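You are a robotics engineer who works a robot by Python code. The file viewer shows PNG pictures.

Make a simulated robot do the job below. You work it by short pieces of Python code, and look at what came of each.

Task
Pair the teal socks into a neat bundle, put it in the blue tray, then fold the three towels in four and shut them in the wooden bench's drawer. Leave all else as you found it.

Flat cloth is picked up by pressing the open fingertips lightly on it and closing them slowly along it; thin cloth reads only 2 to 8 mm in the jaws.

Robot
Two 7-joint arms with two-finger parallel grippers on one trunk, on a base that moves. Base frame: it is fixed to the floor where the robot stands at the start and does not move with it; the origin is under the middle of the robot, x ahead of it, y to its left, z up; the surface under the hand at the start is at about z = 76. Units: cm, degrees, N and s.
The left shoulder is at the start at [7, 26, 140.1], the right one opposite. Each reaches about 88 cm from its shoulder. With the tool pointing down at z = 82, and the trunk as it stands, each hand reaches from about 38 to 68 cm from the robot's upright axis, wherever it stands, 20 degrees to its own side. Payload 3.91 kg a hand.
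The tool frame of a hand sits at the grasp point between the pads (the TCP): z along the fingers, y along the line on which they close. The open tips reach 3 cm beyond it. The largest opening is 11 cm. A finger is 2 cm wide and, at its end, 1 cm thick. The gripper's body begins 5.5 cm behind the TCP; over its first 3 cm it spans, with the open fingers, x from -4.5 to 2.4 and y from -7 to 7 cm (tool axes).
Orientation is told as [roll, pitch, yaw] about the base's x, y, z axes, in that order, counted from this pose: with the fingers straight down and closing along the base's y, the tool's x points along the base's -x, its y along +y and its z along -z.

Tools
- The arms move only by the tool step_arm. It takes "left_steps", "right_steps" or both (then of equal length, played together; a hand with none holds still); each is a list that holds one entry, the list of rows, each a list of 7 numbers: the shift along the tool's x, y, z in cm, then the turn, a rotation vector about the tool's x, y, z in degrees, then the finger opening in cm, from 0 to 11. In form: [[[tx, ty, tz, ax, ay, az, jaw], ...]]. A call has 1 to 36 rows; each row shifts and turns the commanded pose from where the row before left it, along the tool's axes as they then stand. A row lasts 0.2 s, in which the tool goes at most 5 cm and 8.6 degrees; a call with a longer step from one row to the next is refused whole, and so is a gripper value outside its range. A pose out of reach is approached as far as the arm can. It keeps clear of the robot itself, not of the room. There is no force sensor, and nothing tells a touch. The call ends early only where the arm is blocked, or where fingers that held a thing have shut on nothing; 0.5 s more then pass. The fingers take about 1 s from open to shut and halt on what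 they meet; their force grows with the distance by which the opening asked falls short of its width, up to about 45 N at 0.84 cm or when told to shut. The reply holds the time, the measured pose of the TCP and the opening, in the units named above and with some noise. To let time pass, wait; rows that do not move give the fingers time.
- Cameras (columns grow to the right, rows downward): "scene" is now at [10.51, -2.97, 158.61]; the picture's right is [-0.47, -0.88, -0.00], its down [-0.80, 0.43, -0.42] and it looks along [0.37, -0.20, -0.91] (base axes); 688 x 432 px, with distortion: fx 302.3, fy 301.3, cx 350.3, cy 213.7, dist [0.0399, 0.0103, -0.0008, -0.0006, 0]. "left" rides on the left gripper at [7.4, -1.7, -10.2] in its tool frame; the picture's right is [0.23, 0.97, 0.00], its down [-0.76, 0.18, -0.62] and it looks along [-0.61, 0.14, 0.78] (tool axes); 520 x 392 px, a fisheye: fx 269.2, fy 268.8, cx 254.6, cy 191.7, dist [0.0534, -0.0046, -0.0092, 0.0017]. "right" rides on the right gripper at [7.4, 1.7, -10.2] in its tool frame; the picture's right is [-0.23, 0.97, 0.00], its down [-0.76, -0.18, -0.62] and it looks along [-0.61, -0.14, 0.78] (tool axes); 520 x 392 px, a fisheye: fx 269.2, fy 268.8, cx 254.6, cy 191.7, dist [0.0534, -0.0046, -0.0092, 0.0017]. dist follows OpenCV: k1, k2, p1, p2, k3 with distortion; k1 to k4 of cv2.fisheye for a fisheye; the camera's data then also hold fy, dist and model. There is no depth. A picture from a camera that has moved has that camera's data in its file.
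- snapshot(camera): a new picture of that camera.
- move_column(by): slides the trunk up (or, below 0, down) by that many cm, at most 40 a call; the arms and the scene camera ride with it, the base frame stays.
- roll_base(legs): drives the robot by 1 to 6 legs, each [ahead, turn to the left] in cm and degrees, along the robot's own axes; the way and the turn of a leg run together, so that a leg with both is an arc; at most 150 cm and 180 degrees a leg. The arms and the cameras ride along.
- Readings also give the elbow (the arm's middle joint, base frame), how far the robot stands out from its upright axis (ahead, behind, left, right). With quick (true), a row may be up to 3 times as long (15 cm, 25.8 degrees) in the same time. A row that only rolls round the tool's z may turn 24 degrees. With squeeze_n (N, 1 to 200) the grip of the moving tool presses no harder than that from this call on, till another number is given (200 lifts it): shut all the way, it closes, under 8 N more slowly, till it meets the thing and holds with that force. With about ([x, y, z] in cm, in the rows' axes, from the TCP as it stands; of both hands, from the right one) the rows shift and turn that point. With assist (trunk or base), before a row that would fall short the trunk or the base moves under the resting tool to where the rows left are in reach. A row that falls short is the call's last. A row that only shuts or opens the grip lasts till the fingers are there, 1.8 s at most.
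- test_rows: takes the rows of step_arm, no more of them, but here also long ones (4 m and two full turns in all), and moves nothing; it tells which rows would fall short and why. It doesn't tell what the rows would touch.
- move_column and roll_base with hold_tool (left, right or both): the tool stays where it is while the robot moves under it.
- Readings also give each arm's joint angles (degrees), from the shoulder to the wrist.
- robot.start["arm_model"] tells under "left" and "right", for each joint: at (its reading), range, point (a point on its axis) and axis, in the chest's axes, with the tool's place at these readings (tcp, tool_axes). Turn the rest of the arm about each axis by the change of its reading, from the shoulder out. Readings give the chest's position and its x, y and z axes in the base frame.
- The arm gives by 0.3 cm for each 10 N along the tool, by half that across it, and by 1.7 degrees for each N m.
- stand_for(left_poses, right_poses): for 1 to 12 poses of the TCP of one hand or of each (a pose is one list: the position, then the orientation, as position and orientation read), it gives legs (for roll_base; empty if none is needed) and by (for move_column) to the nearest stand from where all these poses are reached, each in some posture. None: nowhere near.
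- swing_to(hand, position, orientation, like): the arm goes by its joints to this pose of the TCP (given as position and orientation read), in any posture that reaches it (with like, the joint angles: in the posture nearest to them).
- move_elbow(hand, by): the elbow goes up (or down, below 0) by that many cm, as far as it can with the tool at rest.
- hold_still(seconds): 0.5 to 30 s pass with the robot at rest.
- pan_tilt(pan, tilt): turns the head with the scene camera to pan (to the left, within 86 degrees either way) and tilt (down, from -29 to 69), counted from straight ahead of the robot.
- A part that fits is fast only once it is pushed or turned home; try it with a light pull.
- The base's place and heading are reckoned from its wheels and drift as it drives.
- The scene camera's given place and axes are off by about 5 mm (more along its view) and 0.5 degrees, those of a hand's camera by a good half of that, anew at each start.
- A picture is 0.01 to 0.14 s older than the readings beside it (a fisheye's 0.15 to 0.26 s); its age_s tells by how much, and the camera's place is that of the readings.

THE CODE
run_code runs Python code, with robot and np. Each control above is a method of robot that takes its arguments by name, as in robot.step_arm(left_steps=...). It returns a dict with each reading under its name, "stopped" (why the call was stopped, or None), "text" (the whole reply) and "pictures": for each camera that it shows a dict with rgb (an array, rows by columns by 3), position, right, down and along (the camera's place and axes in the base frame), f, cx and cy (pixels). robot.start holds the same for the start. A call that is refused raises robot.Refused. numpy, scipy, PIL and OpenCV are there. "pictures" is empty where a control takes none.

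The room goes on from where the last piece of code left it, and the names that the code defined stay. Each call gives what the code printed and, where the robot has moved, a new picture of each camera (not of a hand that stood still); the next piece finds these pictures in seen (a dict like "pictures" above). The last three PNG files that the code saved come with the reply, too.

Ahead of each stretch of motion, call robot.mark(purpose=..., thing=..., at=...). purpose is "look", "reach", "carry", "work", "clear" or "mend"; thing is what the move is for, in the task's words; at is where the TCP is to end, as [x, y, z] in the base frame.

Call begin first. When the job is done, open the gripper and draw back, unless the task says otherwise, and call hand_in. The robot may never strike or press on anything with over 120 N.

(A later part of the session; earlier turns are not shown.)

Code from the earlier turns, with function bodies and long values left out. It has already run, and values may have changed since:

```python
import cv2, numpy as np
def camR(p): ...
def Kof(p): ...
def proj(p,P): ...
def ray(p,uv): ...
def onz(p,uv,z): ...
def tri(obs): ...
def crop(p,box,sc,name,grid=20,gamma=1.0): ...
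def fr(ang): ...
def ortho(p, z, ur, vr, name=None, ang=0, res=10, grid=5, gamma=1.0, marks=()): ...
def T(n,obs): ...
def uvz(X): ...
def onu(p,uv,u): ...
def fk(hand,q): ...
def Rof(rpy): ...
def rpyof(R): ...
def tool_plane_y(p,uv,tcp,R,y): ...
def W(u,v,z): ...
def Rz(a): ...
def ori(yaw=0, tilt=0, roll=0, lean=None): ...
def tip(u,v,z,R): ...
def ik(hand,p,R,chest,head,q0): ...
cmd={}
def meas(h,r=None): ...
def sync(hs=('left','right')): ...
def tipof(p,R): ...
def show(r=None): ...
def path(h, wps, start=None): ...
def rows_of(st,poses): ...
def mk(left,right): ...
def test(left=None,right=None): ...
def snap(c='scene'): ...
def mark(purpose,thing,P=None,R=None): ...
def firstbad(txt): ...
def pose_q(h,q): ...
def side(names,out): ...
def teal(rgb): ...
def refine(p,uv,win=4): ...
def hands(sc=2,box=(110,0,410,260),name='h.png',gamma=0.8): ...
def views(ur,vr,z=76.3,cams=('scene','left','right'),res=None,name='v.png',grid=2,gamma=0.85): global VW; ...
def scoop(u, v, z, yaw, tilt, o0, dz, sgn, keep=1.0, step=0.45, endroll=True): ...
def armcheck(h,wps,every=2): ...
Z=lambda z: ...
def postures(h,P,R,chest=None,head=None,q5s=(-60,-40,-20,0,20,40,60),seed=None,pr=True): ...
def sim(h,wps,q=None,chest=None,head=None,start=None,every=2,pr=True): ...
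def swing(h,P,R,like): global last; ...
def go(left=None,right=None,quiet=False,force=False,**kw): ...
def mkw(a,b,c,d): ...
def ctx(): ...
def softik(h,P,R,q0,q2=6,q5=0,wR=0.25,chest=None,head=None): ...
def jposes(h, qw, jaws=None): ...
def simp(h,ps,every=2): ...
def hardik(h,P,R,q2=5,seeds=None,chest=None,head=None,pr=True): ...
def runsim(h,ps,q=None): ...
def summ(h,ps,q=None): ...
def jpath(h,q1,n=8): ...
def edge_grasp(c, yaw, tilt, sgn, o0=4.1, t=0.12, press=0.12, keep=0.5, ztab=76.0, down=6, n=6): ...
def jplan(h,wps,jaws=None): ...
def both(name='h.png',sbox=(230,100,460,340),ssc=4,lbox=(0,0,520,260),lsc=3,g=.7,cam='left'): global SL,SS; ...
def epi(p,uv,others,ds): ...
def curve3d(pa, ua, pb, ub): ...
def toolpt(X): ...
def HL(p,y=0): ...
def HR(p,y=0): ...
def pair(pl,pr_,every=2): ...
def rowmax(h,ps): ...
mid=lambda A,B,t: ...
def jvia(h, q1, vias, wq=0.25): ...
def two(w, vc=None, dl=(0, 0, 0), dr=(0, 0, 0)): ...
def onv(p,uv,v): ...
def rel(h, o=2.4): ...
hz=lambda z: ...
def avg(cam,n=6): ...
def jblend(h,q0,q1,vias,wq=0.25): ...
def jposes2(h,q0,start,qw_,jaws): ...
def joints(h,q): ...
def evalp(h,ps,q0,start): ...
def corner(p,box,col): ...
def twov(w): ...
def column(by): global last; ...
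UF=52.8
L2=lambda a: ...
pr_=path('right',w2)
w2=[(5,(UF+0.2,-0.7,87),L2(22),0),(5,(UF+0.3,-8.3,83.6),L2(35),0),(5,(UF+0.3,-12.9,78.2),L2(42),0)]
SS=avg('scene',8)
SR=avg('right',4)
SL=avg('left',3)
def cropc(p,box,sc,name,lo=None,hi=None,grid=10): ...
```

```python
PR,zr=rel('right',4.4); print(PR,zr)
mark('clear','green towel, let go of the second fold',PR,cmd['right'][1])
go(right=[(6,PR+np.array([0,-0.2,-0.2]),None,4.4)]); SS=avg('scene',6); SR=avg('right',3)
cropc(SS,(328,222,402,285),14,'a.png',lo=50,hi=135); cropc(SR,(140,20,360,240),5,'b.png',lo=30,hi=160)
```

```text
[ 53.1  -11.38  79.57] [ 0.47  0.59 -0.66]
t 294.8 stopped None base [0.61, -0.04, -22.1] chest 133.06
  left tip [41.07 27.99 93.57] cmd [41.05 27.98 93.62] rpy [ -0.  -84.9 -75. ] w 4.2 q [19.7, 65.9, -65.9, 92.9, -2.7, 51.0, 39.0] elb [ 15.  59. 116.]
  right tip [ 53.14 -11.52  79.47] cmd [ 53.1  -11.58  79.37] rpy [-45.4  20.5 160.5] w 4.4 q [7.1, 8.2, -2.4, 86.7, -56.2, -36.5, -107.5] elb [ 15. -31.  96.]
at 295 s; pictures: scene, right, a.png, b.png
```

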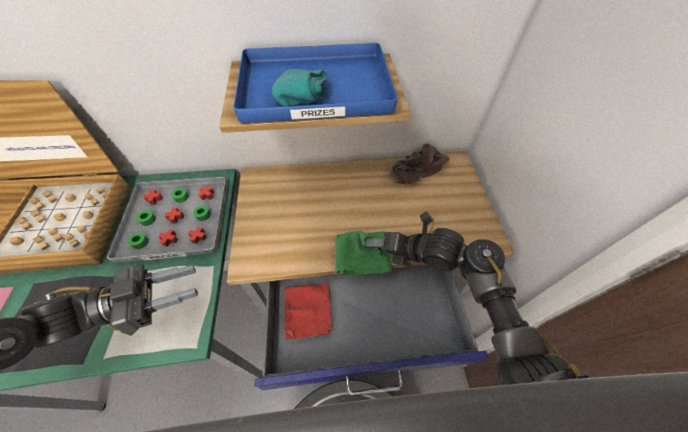

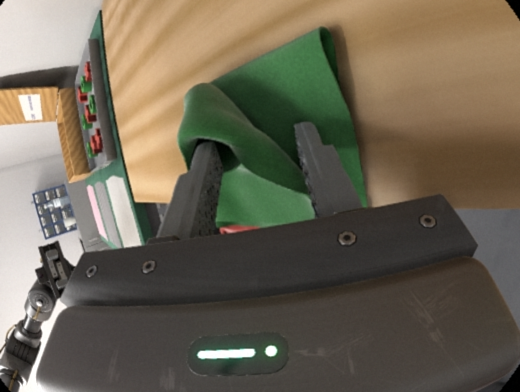

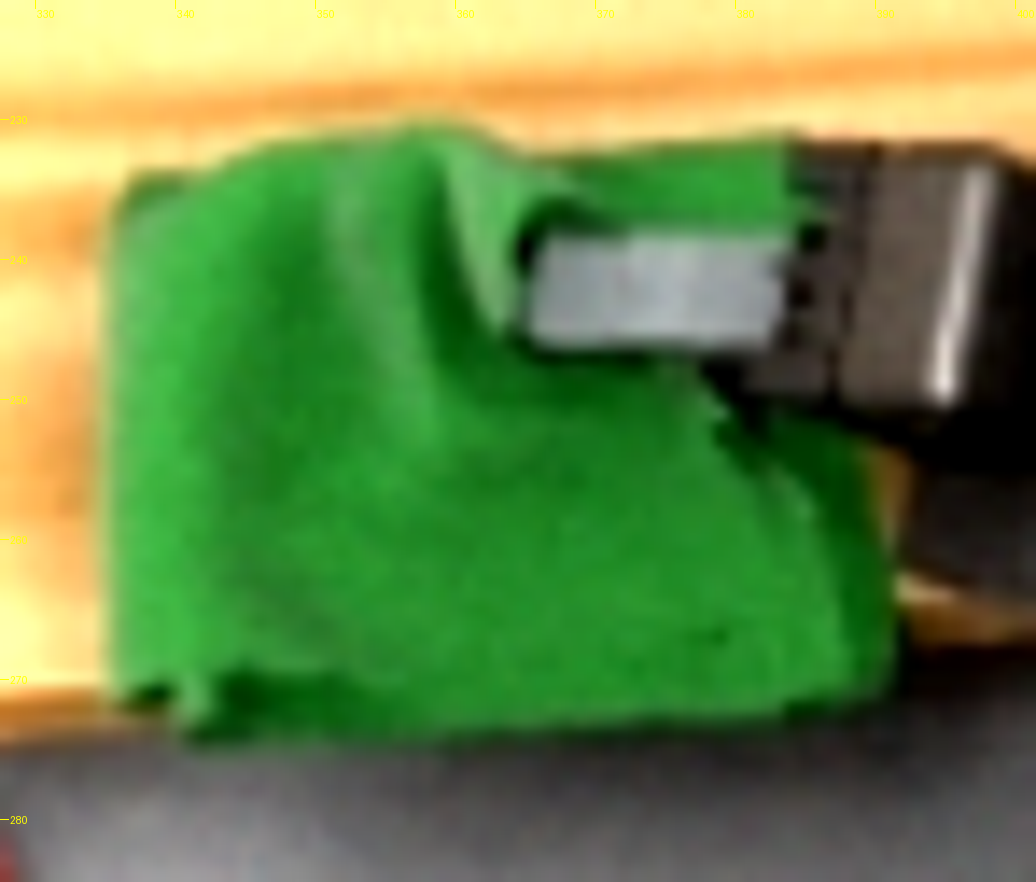

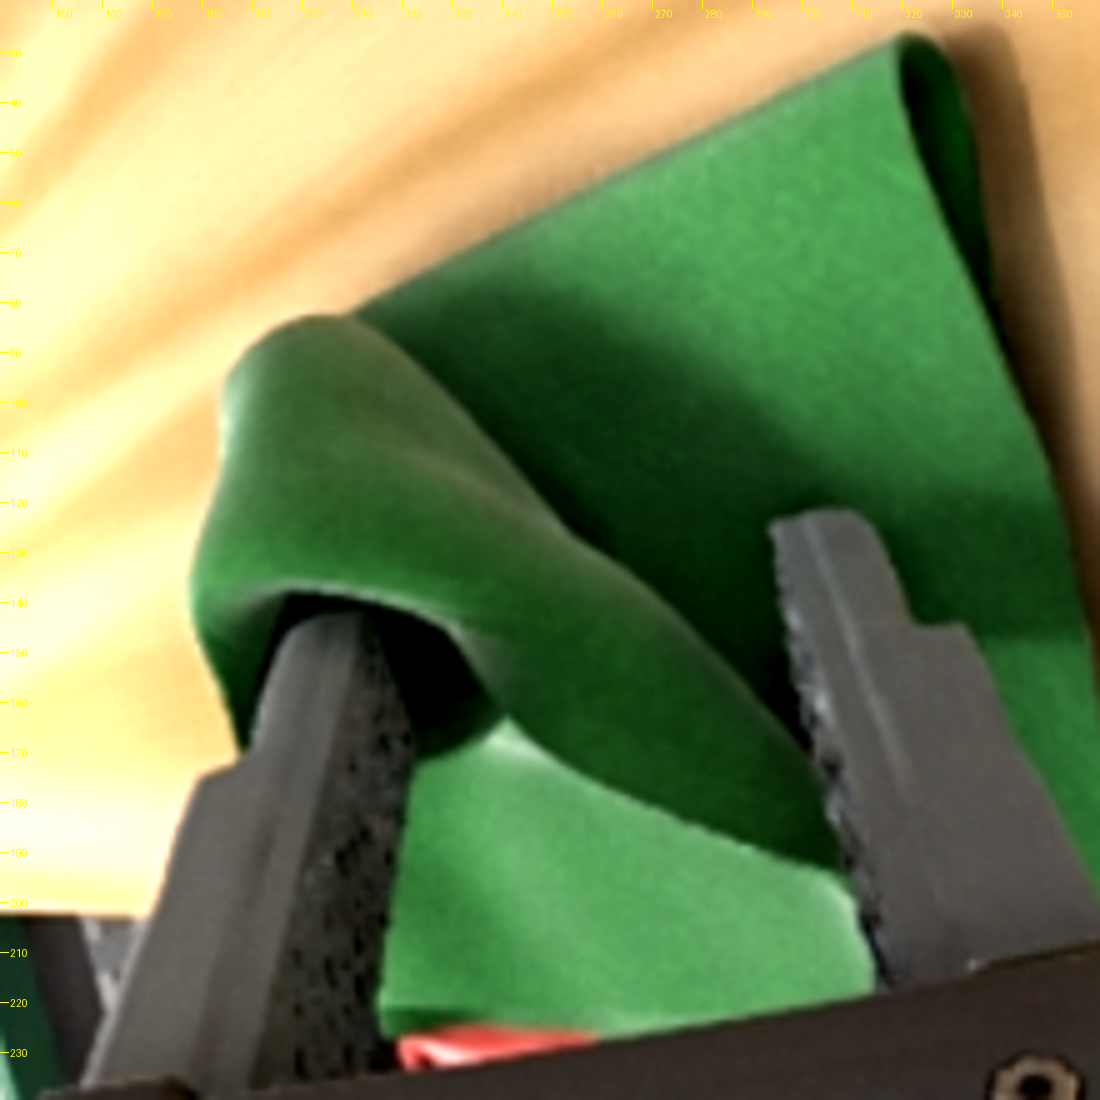

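```python
P0=tipof(*cmd['right'][:2])
go(right=[(5,P0+np.array([0.2,-4.0,-0.5]),None,3.2),(3,P0+np.array([-0.3,-6.5,0.6]),None,3.2)]); SS=avg('scene',6); SR=avg('right',3)
cropc(SS,(328,222,402,285),14,'a.png',lo=50,hi=135); cropc(SR,(140,20,360,240),5,'b.png',lo=30,hi=160)
```

```text
t 296.9 stopped None base [0.61, -0.04, -22.1] chest 132.96
  left tip [41.08 27.99 93.57] cmd [41.05 27.98 93.62] rpy [ -0.  -84.9 -75. ] w 4.2 q [19.7, 66.0, -65.9, 93.1, -2.7, 51.0, 39.1] elb [ 15.  59. 116.]
  right tip [ 52.84 -18.02  80.01] cmd [ 52.8  -18.08  79.97] rpy [-45.3  20.5 160.5] w 3.11 q [7.1, 14.5, 2.1, 86.9, -63.1, -31.5, -103.7] elb [ 15. -36.  97.]
at 297 s; pictures: scene, right, a.png, b.png
```

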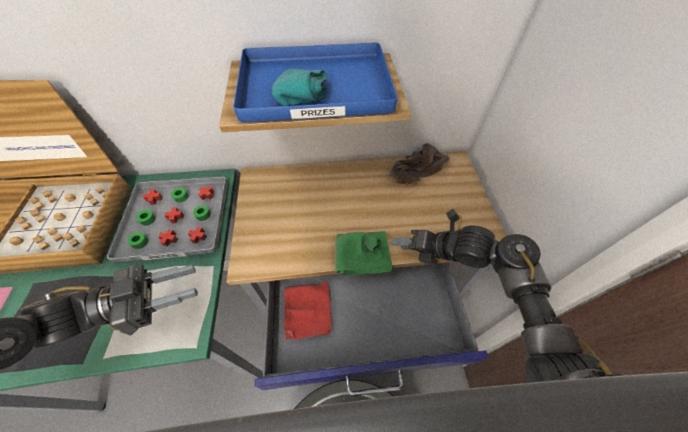

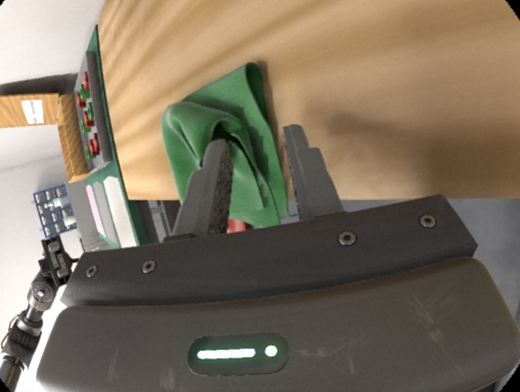

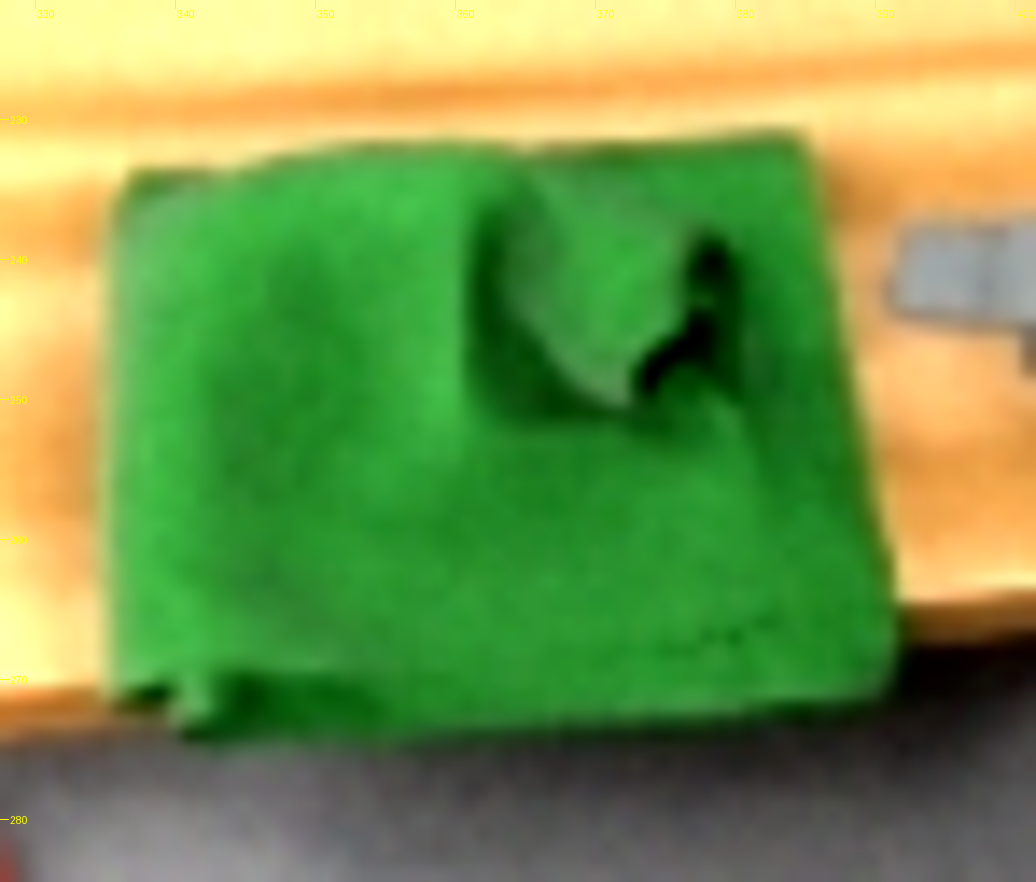

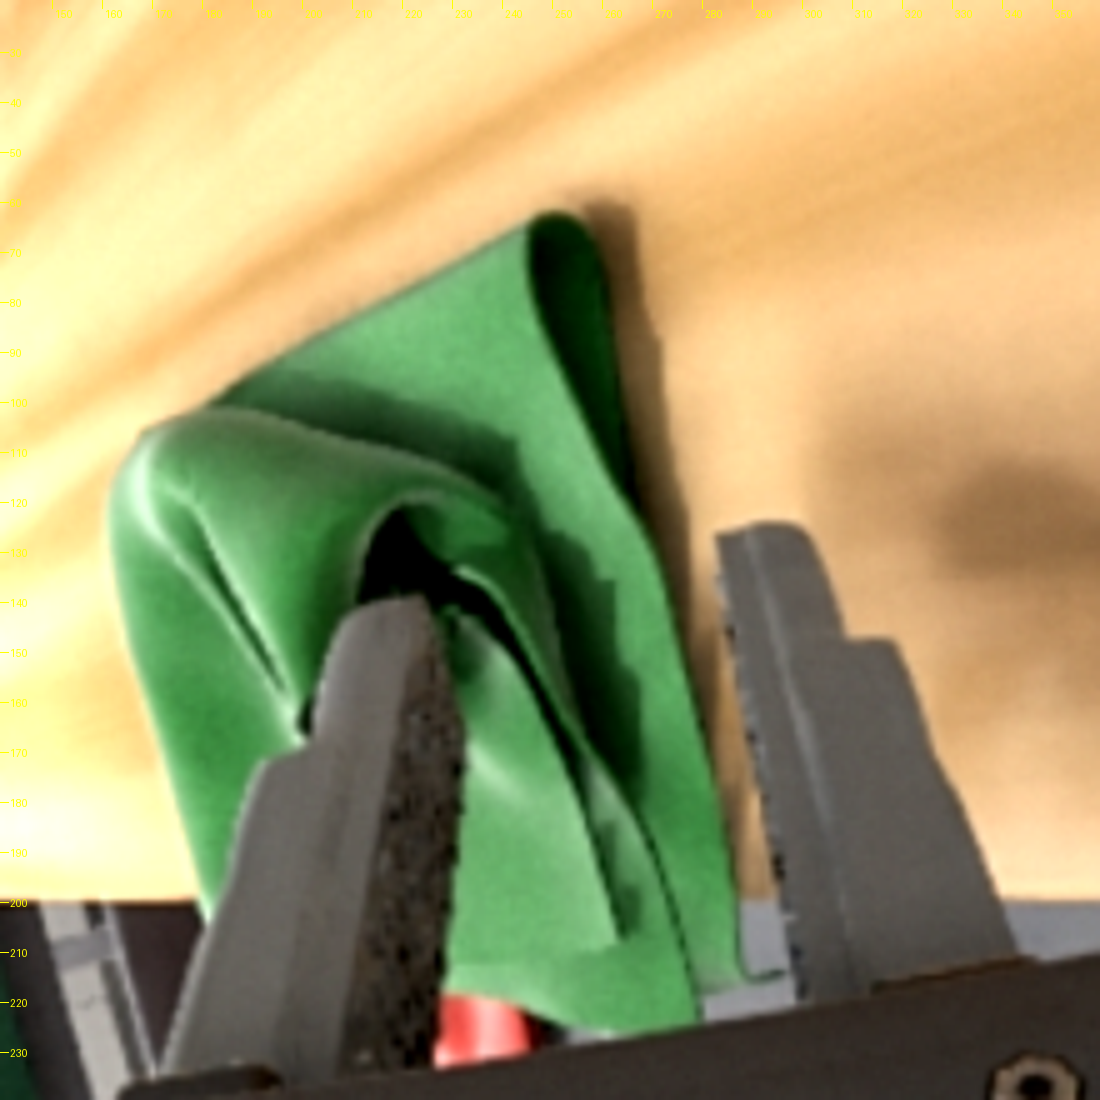

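```python
for nm,px in (('tip',(200,165)),('kink',(172,112)),('mouthtop',(220,119)),('hingeR',(243,125)),('mouthlow',(231,134)),('corner outer',(263,209)),('corner inner',(279,226)),('lowloop',(250,63))):
    print(nm,[(uvz(X).round(1).tolist(),proj(SS,X)[0].round(0).tolist()) for X in [onz(SR,px,z)[0] for z in (77,78,79,80,81)]])
print(uvz(np.array(SR['position'])))
```

```text
tip [([52.3, -6.5, 77.0], [356.0, 252.0]), ([52.4, -8.2, 78.0], [362.0, 250.0]), ([52.4, -10.0, 79.0], [369.0, 247.0]), ([52.5, -11.7, 80.0], [375.0, 245.0]), ([52.6, -13.5, 81.0], [382.0, 242.0])]
kink [([58.5, -3.0, 77.0], [342.0, 235.0]), ([58.1, -5.0, 78.0], [349.0, 233.0]), ([57.7, -7.0, 79.0], [356.0, 232.0]), ([57.3, -9.0, 80.0], [363.0, 231.0]), ([56.9, -11.0, 81.0], [371.0, 230.0])]
mouthtop [([55.8, -11.3, 77.0], [371.0, 240.0]), ([55.6, -12.7, 78.0], [377.0, 238.0]), ([55.4, -14.1, 79.0], [382.0, 237.0]), ([55.2, -15.4, 80.0], [387.0, 235.0]), ([55.0, -16.8, 81.0], [392.0, 234.0])]
hingeR [([54.8, -14.0, 77.0], [381.0, 242.0]), ([54.6, -15.2, 78.0], [386.0, 241.0]), ([54.5, -16.4, 79.0], [390.0, 239.0]), ([54.4, -17.5, 80.0], [395.0, 237.0]), ([54.3, -18.7, 81.0], [400.0, 235.0])]
mouthlow [([54.4, -12.4, 77.0], [376.0, 244.0]), ([54.3, -13.6, 78.0], [381.0, 242.0]), ([54.2, -14.9, 79.0], [386.0, 240.0]), ([54.1, -16.2, 80.0], [391.0, 238.0]), ([54.0, -17.5, 81.0], [396.0, 236.0])]
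corner outer [([48.2, -14.3, 77.0], [386.0, 263.0]), ([48.6, -15.5, 78.0], [391.0, 260.0]), ([49.0, -16.6, 79.0], [395.0, 256.0]), ([49.3, -17.8, 80.0], [399.0, 253.0]), ([49.7, -18.9, 81.0], [404.0, 250.0])]
corner inner [([47.0, -15.7, 77.0], [392.0, 267.0]), ([47.4, -16.7, 78.0], [396.0, 263.0]), ([47.9, -17.8, 79.0], [400.0, 260.0]), ([48.4, -18.8, 80.0], [404.0, 256.0]), ([48.8, -19.9, 81.0], [408.0, 252.0])]
lowloop [([58.9, -16.1, 77.0], [386.0, 230.0]), ([58.4, -17.1, 78.0], [390.0, 229.0]), ([58.0, -18.1, 79.0], [394.0, 228.0]), ([57.5, -19.1, 80.0], [398.0, 227.0]), ([57.1, -20.1, 81.0], [403.0, 226.0])]
[ 53.13 -29.43  90.17]
at 297 s; pictures: none, as the robot has not moved
```

```python
Rn=cmd['right'][1]; Rsw=mid(Rn,HR(50,10),0.35); print(uvz(Rsw[:,2]).round(2),uvz(Rsw[:,1]).round(2),uvz(Rsw[:,0]).round(2))
low=abs(Rsw[2,1])+abs(Rsw[2,0]); print('low',low)
zs=77.45+low
w=[(4,(49.5,-13.5,81),mid(Rn,Rsw,0.7),0.8),(4,(49.8,-9.6,zs+0.1),Rsw,0),(5,(54.5,-11.6,zs+0.1),Rsw,0),(5,(59.5,-14.3,zs+0.9),Rsw,0),(4,(59,-18.5,83),Rsw,0)]
o,J,a1,a2=evalp('right',path('right',w),None,cmd['right']); print(o[:,7].max().round(2),J[:,3,1].min().round(1),J[:,4,1].min().round(1),a1,a2)
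mark('mend','green towel, sweep the turned-back corner out',w[-2][1],Rsw)
pr_=path('right',w)
go(right=pr_[:13],quiet=True); SR=snap('right'); SS=snap('scene')
cropc(SS,(328,215,402,285),12,'a.png',lo=50,hi=135); cropc(SR,(140,20,360,240),5,'b.png',lo=30,hi=160)
```

```text
[ 0.62  0.47 -0.63] [-0.29 -0.61 -0.74] [ 0.73 -0.64  0.24]
low 0.9810106814169768
0.0 -34.8 -36.7 2.0304338676479996 4.498922009281478
at 300 s; pictures: scene, right, a.png, b.png
```

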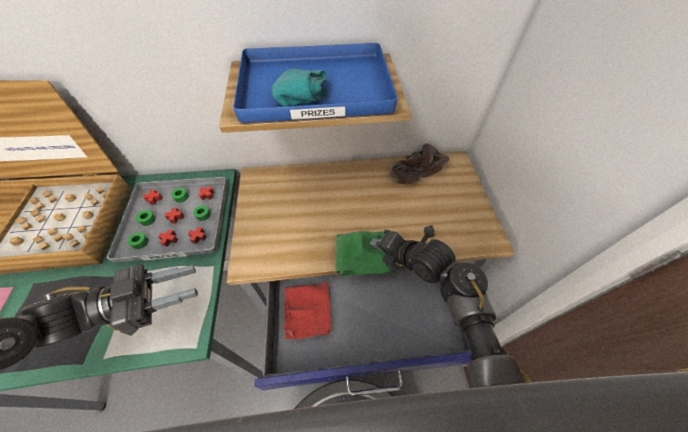

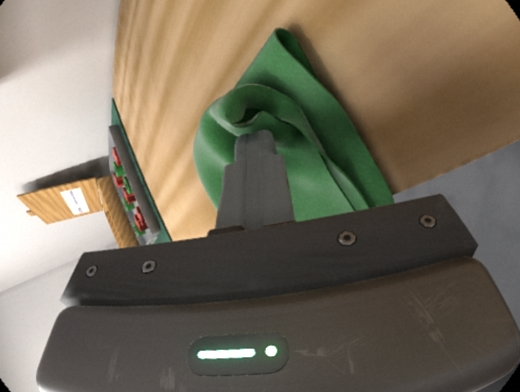

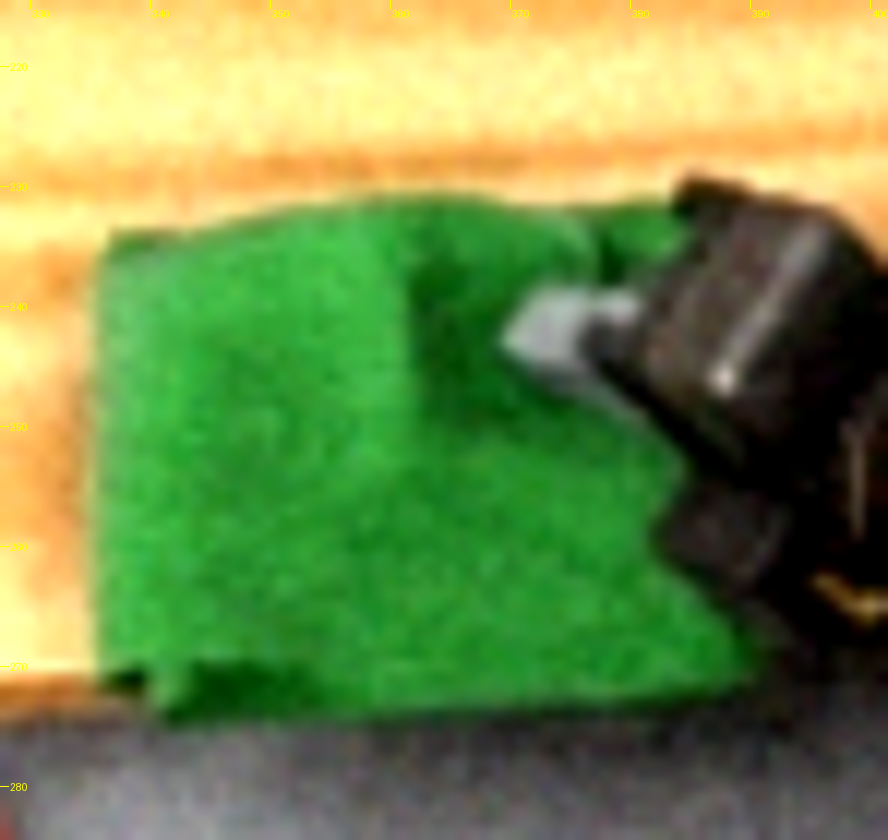

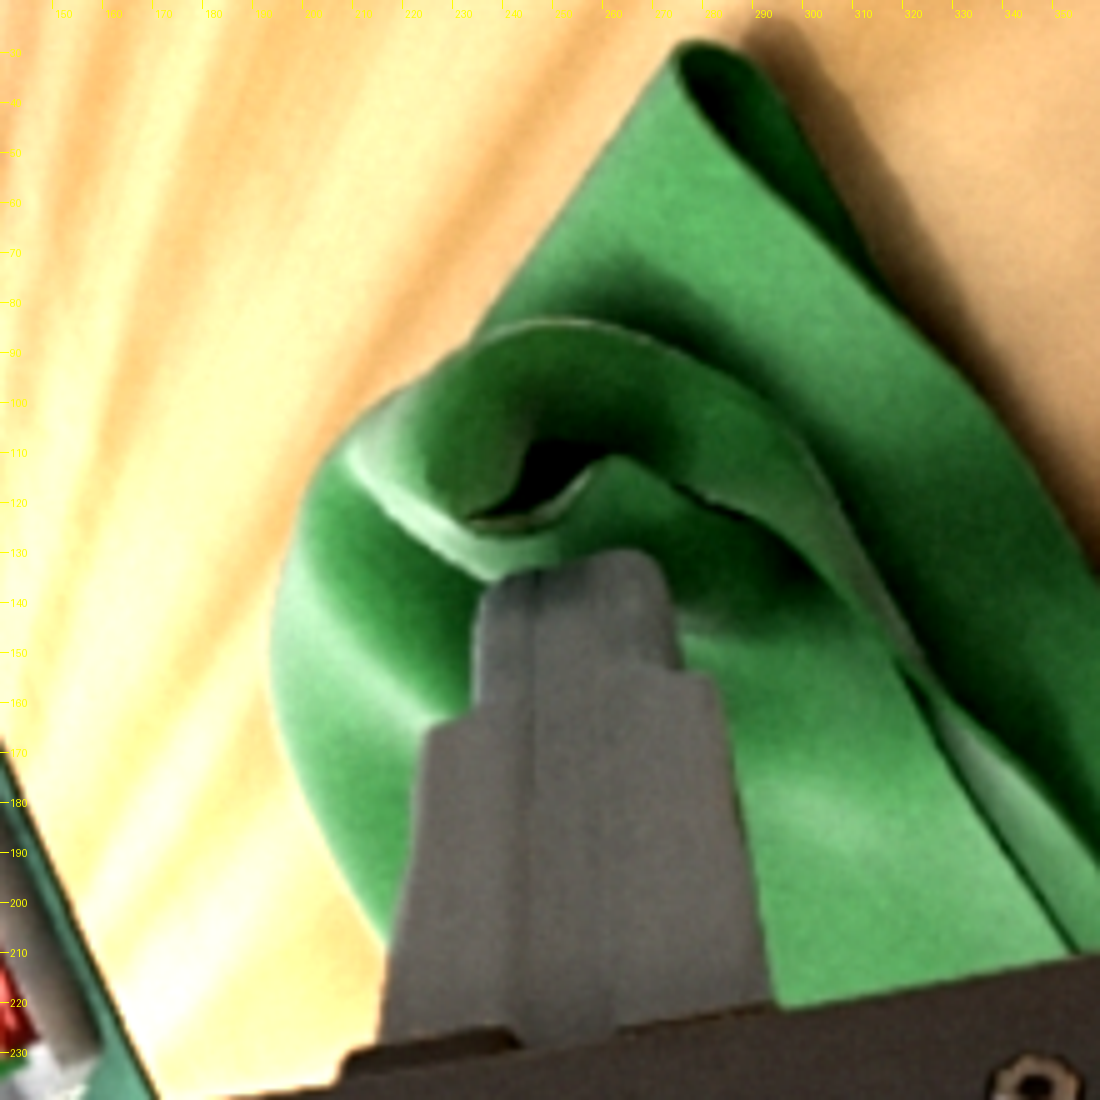

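```python
w=[(5,(59.3,-14.3,zs+0.8),Rsw,0),(5,(56.5,-19,84),Rsw,1.5)]
go(right=w); SR=avg('right',3); SS=avg('scene',4)
cropc(SS,(328,215,402,285),12,'a.png',lo=50,hi=135); cropc(SR,(100,20,360,240),5,'b.png',lo=30,hi=160)
```

```text
t 302.2 stopped None base [0.61, -0.04, -22.1] chest 132.97
  left tip [41.09 27.98 93.57] cmd [41.05 27.98 93.62] rpy [ -0.  -84.9 -74.9] w 4.2 q [19.7, 66.0, -65.9, 93.0, -2.7, 51.0, 39.1] elb [ 15.  59. 116.]
  right tip [ 56.47 -18.92  84.08] cmd [ 56.5 -19.   84. ] rpy [-49.6  14.1 138.5] w 1.51 q [6.0, 6.3, 10.1, 94.8, -57.7, -42.1, -91.9] elb [ 15. -31.  96.]
at 302 s; pictures: scene, right, a.png, b.png
```

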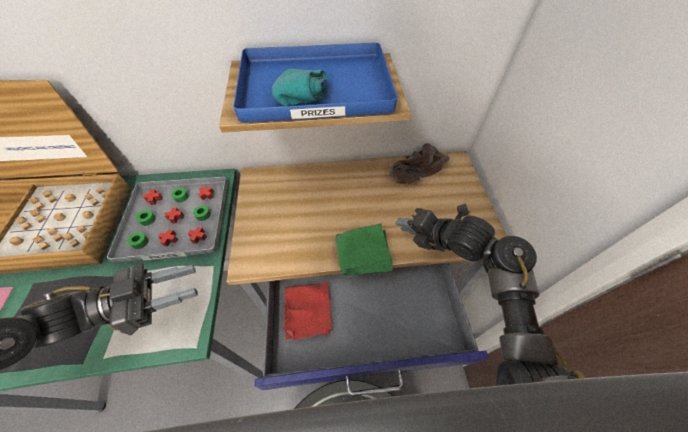

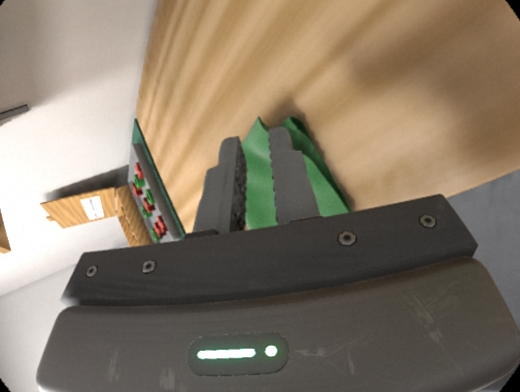

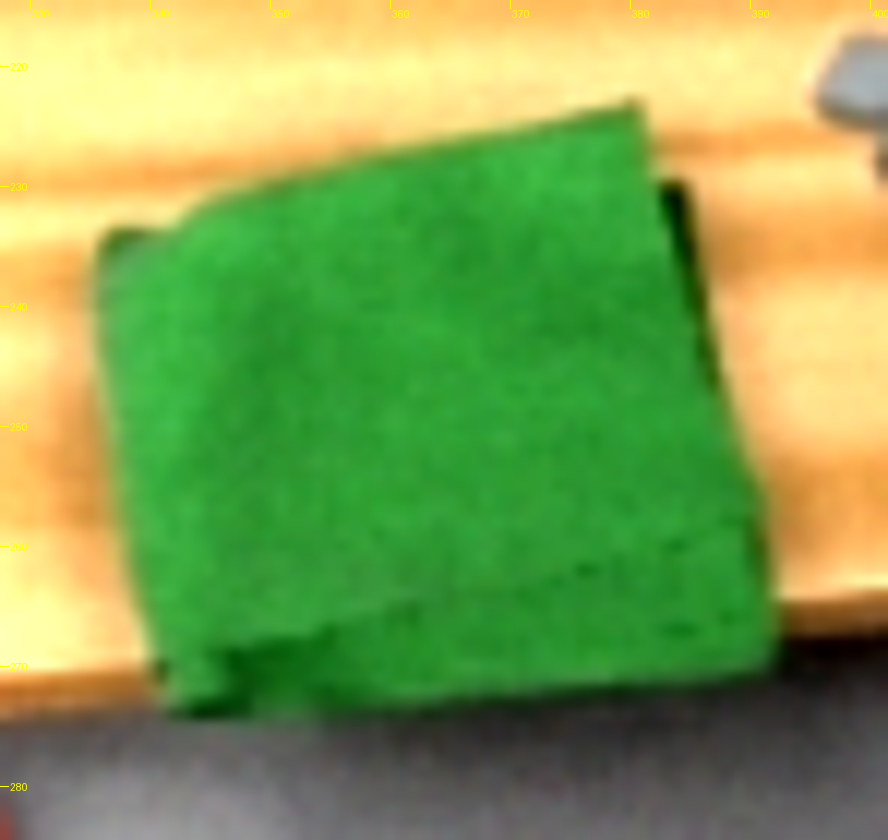

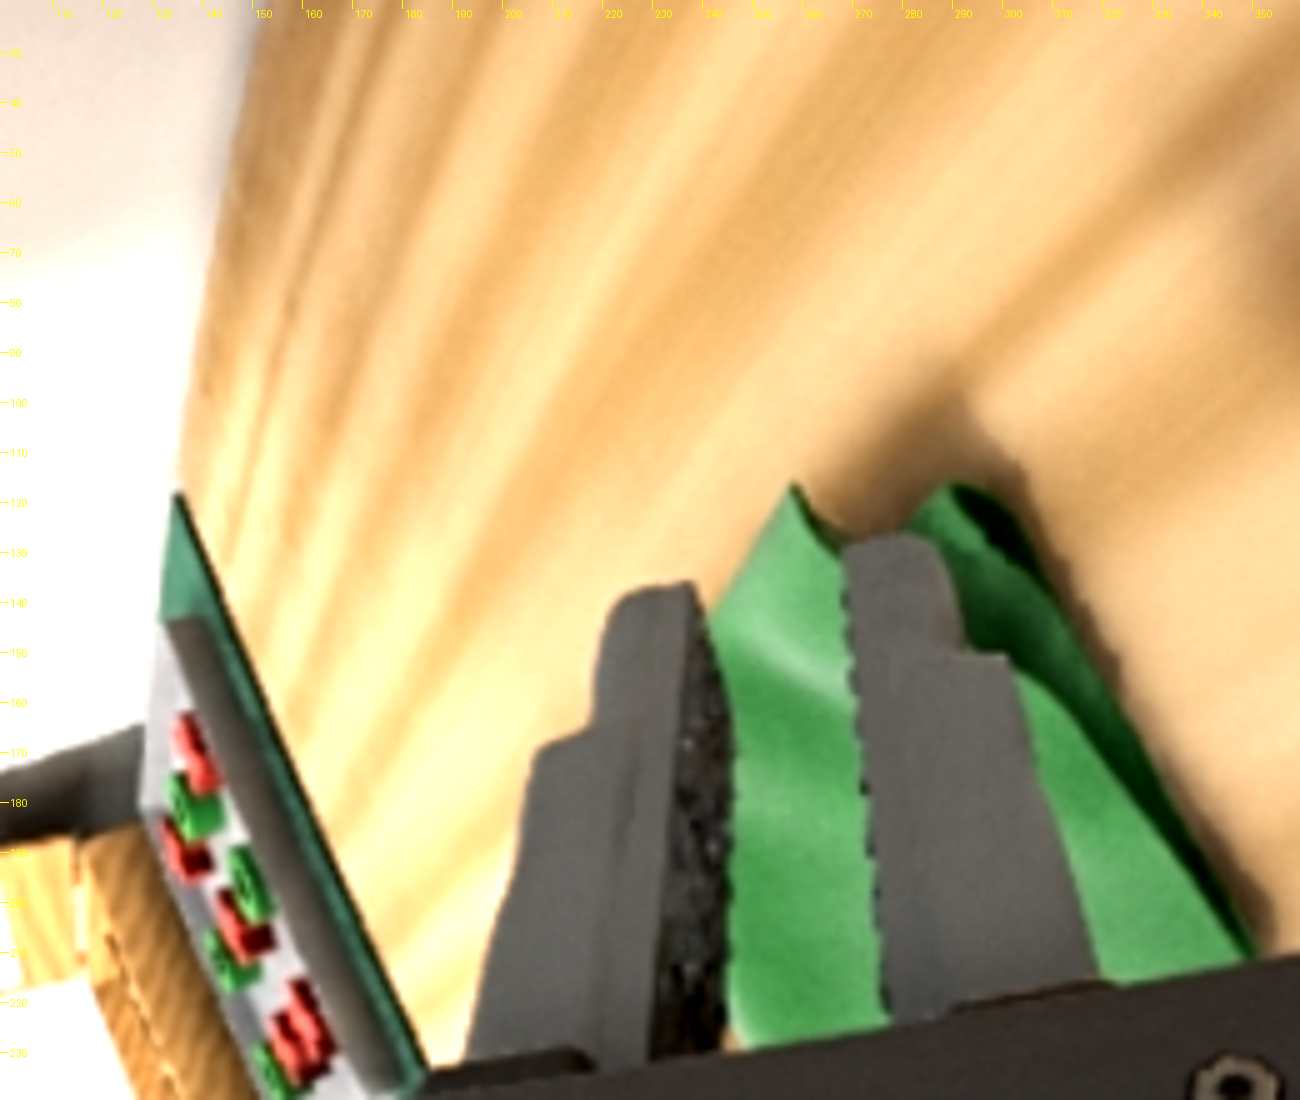

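```python
T('upper far corner',[(SR,(258,117)),(SS,(380.7,223))]); T('lower far corner',[(SR,(289,117)),(SS,(384.3,229.5))])
print(uvz(onz(SS,[(390,258),(346,268),(391,266),(391,270.5),(340,271),(345,232),(336,234)],77)).round(1))
for yaw,tl_ in ((135,-12),(110,0),(150,-15)):
    Rp=ori(yaw,tl_,-8); print(uvz(Rp[:,2]).round(2))
    w=[(7,(62.8,-14.5,82.5),mid(cmd['right'][1],Rp,0.8),0),(4,(62.6,-12,78.0),Rp,0),(6,(59.2,-12,78.0),Rp,0),(4,(60,-12.5,82.5),Rp,1.5),(10,(46,-10,81),HR(60,5),4.4),(4,(43.8,-8.5,76.4),HR(68,5),4.4)]
    o,J,a1,a2=evalp('right',path('right',w),None,cmd['right']); print(o[:,7].max().round(2),J[:,3,1].min().round(1),J[:,4,1].min().round(1),a1.round(1),a2.round(1),o[:,:7].min(0).round(0),o[:,:7].max(0).round(0),np.abs(np.diff(o[:,:7],axis=0)).max().round(0),'j6 top',J[:,5].max(0).round(0))
```

```text
upper far corner [ 50.45 -36.07  78.83] uv 60.28 -14.55 [0.08, 0.08]
lower far corner [ 49.05 -36.67  76.73] uv 59.21 -15.63 [0.06, 0.06]
[[ 49.6 -15.6  77. ]
 [ 47.9  -3.2  77. ]
 [ 47.2 -15.4  77. ]
 [ 45.9 -15.2  77. ]
 [ 47.1  -1.5  77. ]
 [ 59.3  -4.   77. ]
 [ 58.9  -1.3  77. ]]
[ 0.24 -0.05 -0.97]
0.0 -38.0 -34.2 2.2 7.5 [  1.  -1. -74.  61. -58. -90. -90.] [ 33.  22.   9. 105.  61. -19. -65.] 23.0 j6 top [ 57. -10. 104.]
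[ 0.13  0.05 -0.99]
0.0 -38.0 -34.1 2.2 7.3 [  4.  -7. -79.  55. -58. -94. -89.] [ 34.  23.   9. 105.  64. -21. -52.] 27.0 j6 top [ 60. -10. 104.]
[ 0.29 -0.01 -0.96]
0.0 -36.6 -34.4 2.2 8.5 [ -6.   0. -60.  63. -58. -86. -92.] [ 33.  20.   9. 105.  52. -13. -76.] 22.0 j6 top [ 56. -10. 104.]
at 302 s; pictures: none, as the robot has not moved
```

```python
for yaw,tl_,ro in ((135,-8,-22),(130,-5,-25),(140,-12,-22),(135,0,-28)):
    Rp=ori(yaw,tl_,ro); print(yaw,tl_,ro,uvz(Rp[:,2]).round(2))
    w=[(6,(62.8,-14.5,82.5),mid(cmd['right'][1],Rp,0.85),0),(4,(62.8,-12,78.3),Rp,0),(6,(59.6,-12,78.3),Rp,0),(4,(60.3,-12.5,82.5),Rp,1.5),(10,(46,-10,81),HR(60,5),4.4),(4,(43.8,-8.5,76.4),HR(68,5),4.4)]
    o,J,a1,a2=evalp('right',path('right',w),None,cmd['right']); print('  ',o[:,7].max().round(2),J[:,3,1].min().round(1),J[:,4,1].min().round(1),a1.round(1),a2.round(1),o[:,:7].min(0).round(0),o[:,:7].max(0).round(0),np.abs(np.diff(o[:,:7],axis=0)).max().round(0))
```

```text
135 -8 -22 [ 0.36  0.17 -0.92]
   0.0 -31.9 -34.3 2.2 6.3 [-14.  -2. -43.  69. -58. -78. -95.] [ 26.  12.   9. 105.  37.  -6. -80.] 16.0
130 -5 -25 [ 0.37  0.21 -0.9 ]
   0.0 -30.6 -34.3 2.2 5.7 [-15.  -3. -39.  70. -58. -76. -96.] [ 25.   9.   9. 105.  35.  -5. -79.] 15.0
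140 -12 -22 [ 0.39  0.16 -0.91]
   0.0 -31.8 -34.3 2.2 6.7 [-15.   0. -41.  70. -58. -76. -97.] [ 26.  11.   9. 105.  36.  -6. -85.] 15.0
135 0 -28 [ 0.33  0.33 -0.88]
   0.0 -30.6 -34.7 2.2 6.0 [ -20.   -5.  -26.   64.  -63.  -72. -102.] [ 27.   6.   9. 106.  23.  -2. -75.] 16.0
at 302 s; pictures: none, as the robot has not moved
```

```python
Rp=ori(135,-8,-22)
w=[(6,(63,-14.5,82.5),mid(cmd['right'][1],Rp,0.85),0),(4,(63,-12,78.3),Rp,0),(7,(59.9,-12,78.3),Rp,0)]
mark('mend','green towel, square the upper half',w[-1][1],Rp)
go(right=w); SR=avg('right',3); SS=avg('scene',4)
cropc(SS,(328,215,402,285),12,'a.png',lo=50,hi=135); cropc(SR,(100,60,400,260),4,'b.png',lo=30,hi=160)
```

```text
t 305.9 stopped None base [0.61, -0.04, -22.1] chest 132.96
  left tip [41.07 27.99 93.58] cmd [41.05 27.98 93.62] rpy [ -0.  -84.9 -75. ] w 4.2 q [19.7, 66.0, -65.9, 93.1, -2.7, 51.0, 39.1] elb [ 15.  59. 116.]
  right tip [ 59.98 -11.97  78.38] cmd [ 59.9 -12.   78.3] rpy [-21.8   8.2 134.9] w 0.0 q [21.8, 2.7, -15.1, 76.1, -36.8, -69.6, -84.2] elb [ 24. -27.  99.]
at 306 s; pictures: scene, right, a.png, b.png
```

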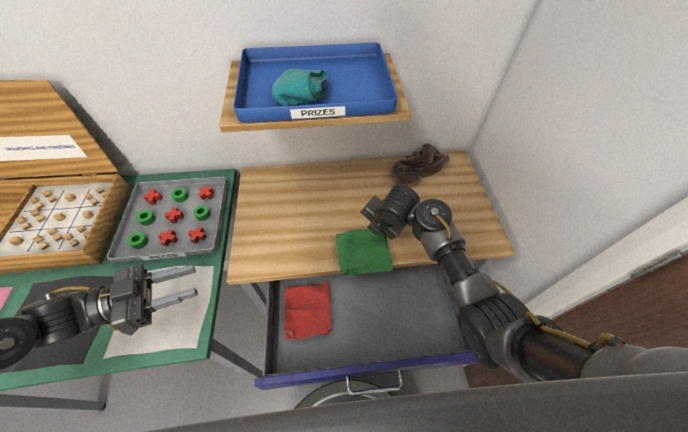

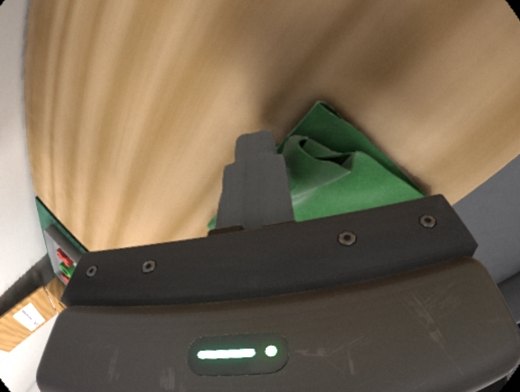

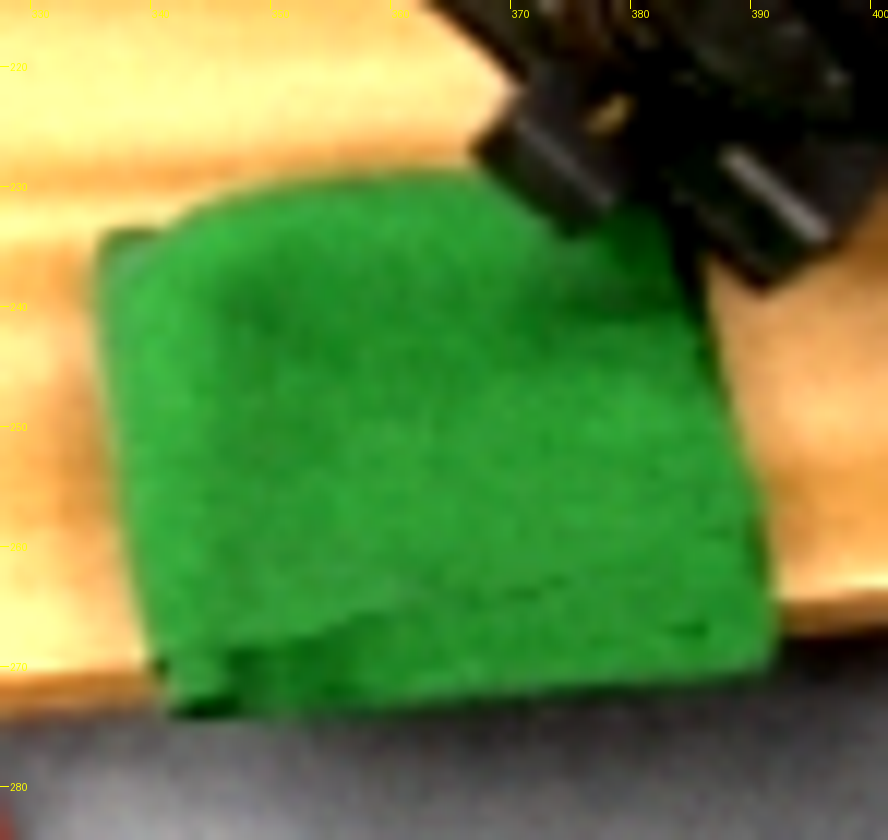

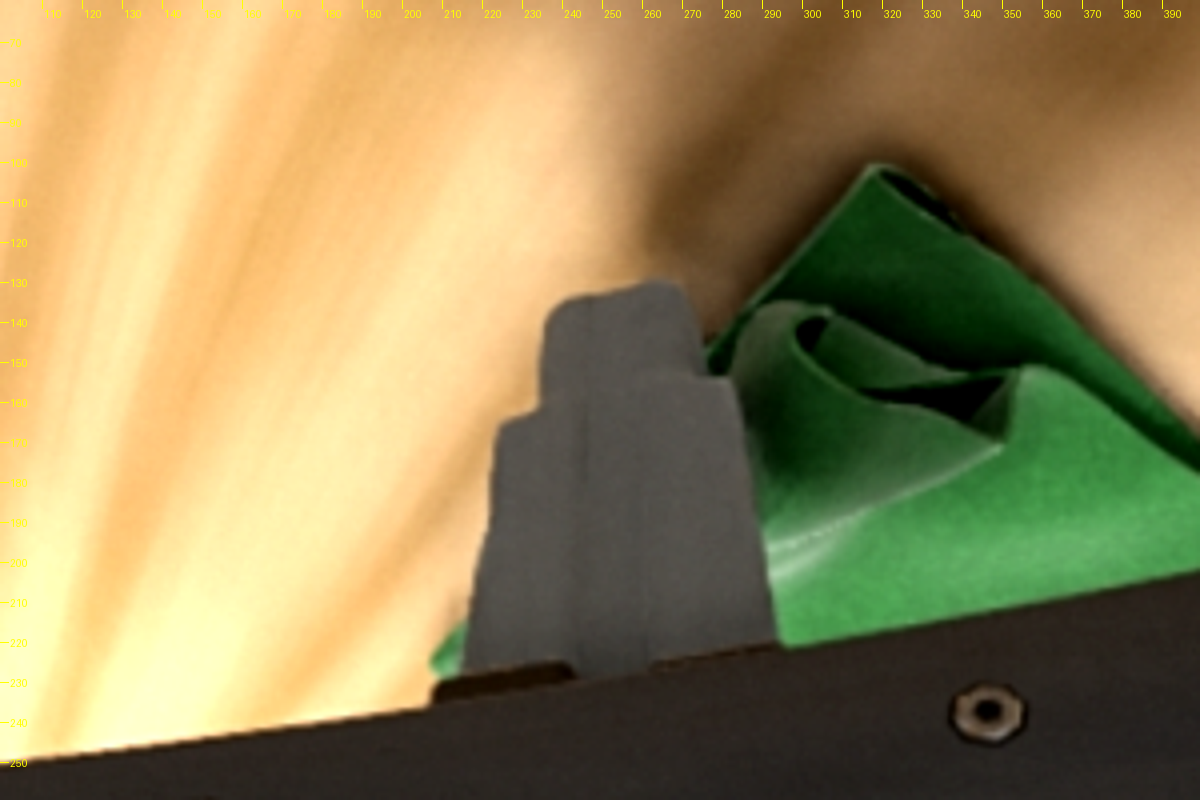

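```python
Rf=HR(68,6); VP=-8.3
w=[(4,(62.3,-12.5,79.3),Rp,0),(4,(60.5,-13,84.5),Rp,1.5),(9,(47,-10.5,82.5),HR(60,8),4.4),(5,(43.8,VP-0.4,76.4),Rf,4.4)]
o,J,a1,a2=evalp('right',path('right',w),None,cmd['right']); print('  ',o[:,7].max().round(2),J[:,3,1].min().round(1),J[:,4,1].min().round(1),a1.round(1),a2.round(1),o[-1,:7].round(0))
mark('reach','green towel, folded, by its near edge',w[-1][1],Rf)
go(right=w); SR=avg('right',3); SS=avg('scene',4)
cropc(SS,(328,215,402,285),12,'a.png',lo=50,hi=135); cropc(SR,(140,0,400,240),5,'b.png',lo=30,hi=160)
```

```text
0.0 -31.5 -22.9 2.1 6.8 [-16.   2. -37.  89.  31.  -5. -89.]
t 310.8 stopped None base [0.61, -0.04, -22.1] chest 133.04
  left tip [41.08 27.99 93.58] cmd [41.05 27.98 93.62] rpy [ -0.  -84.9 -75. ] w 4.2 q [19.7, 65.9, -65.9, 92.9, -2.7, 51.0, 39.1] elb [ 15.  59. 116.]
  right tip [43.83 -8.66 76.48] cmd [43.8 -8.7 76.4] rpy [-67.9   0.4  96.3] w 4.4 q [-11.6, 6.7, -47.5, 87.9, 40.3, -8.1, -83.5] elb [  2. -28.  96.]
at 311 s; pictures: scene, right, a.png, b.png
```

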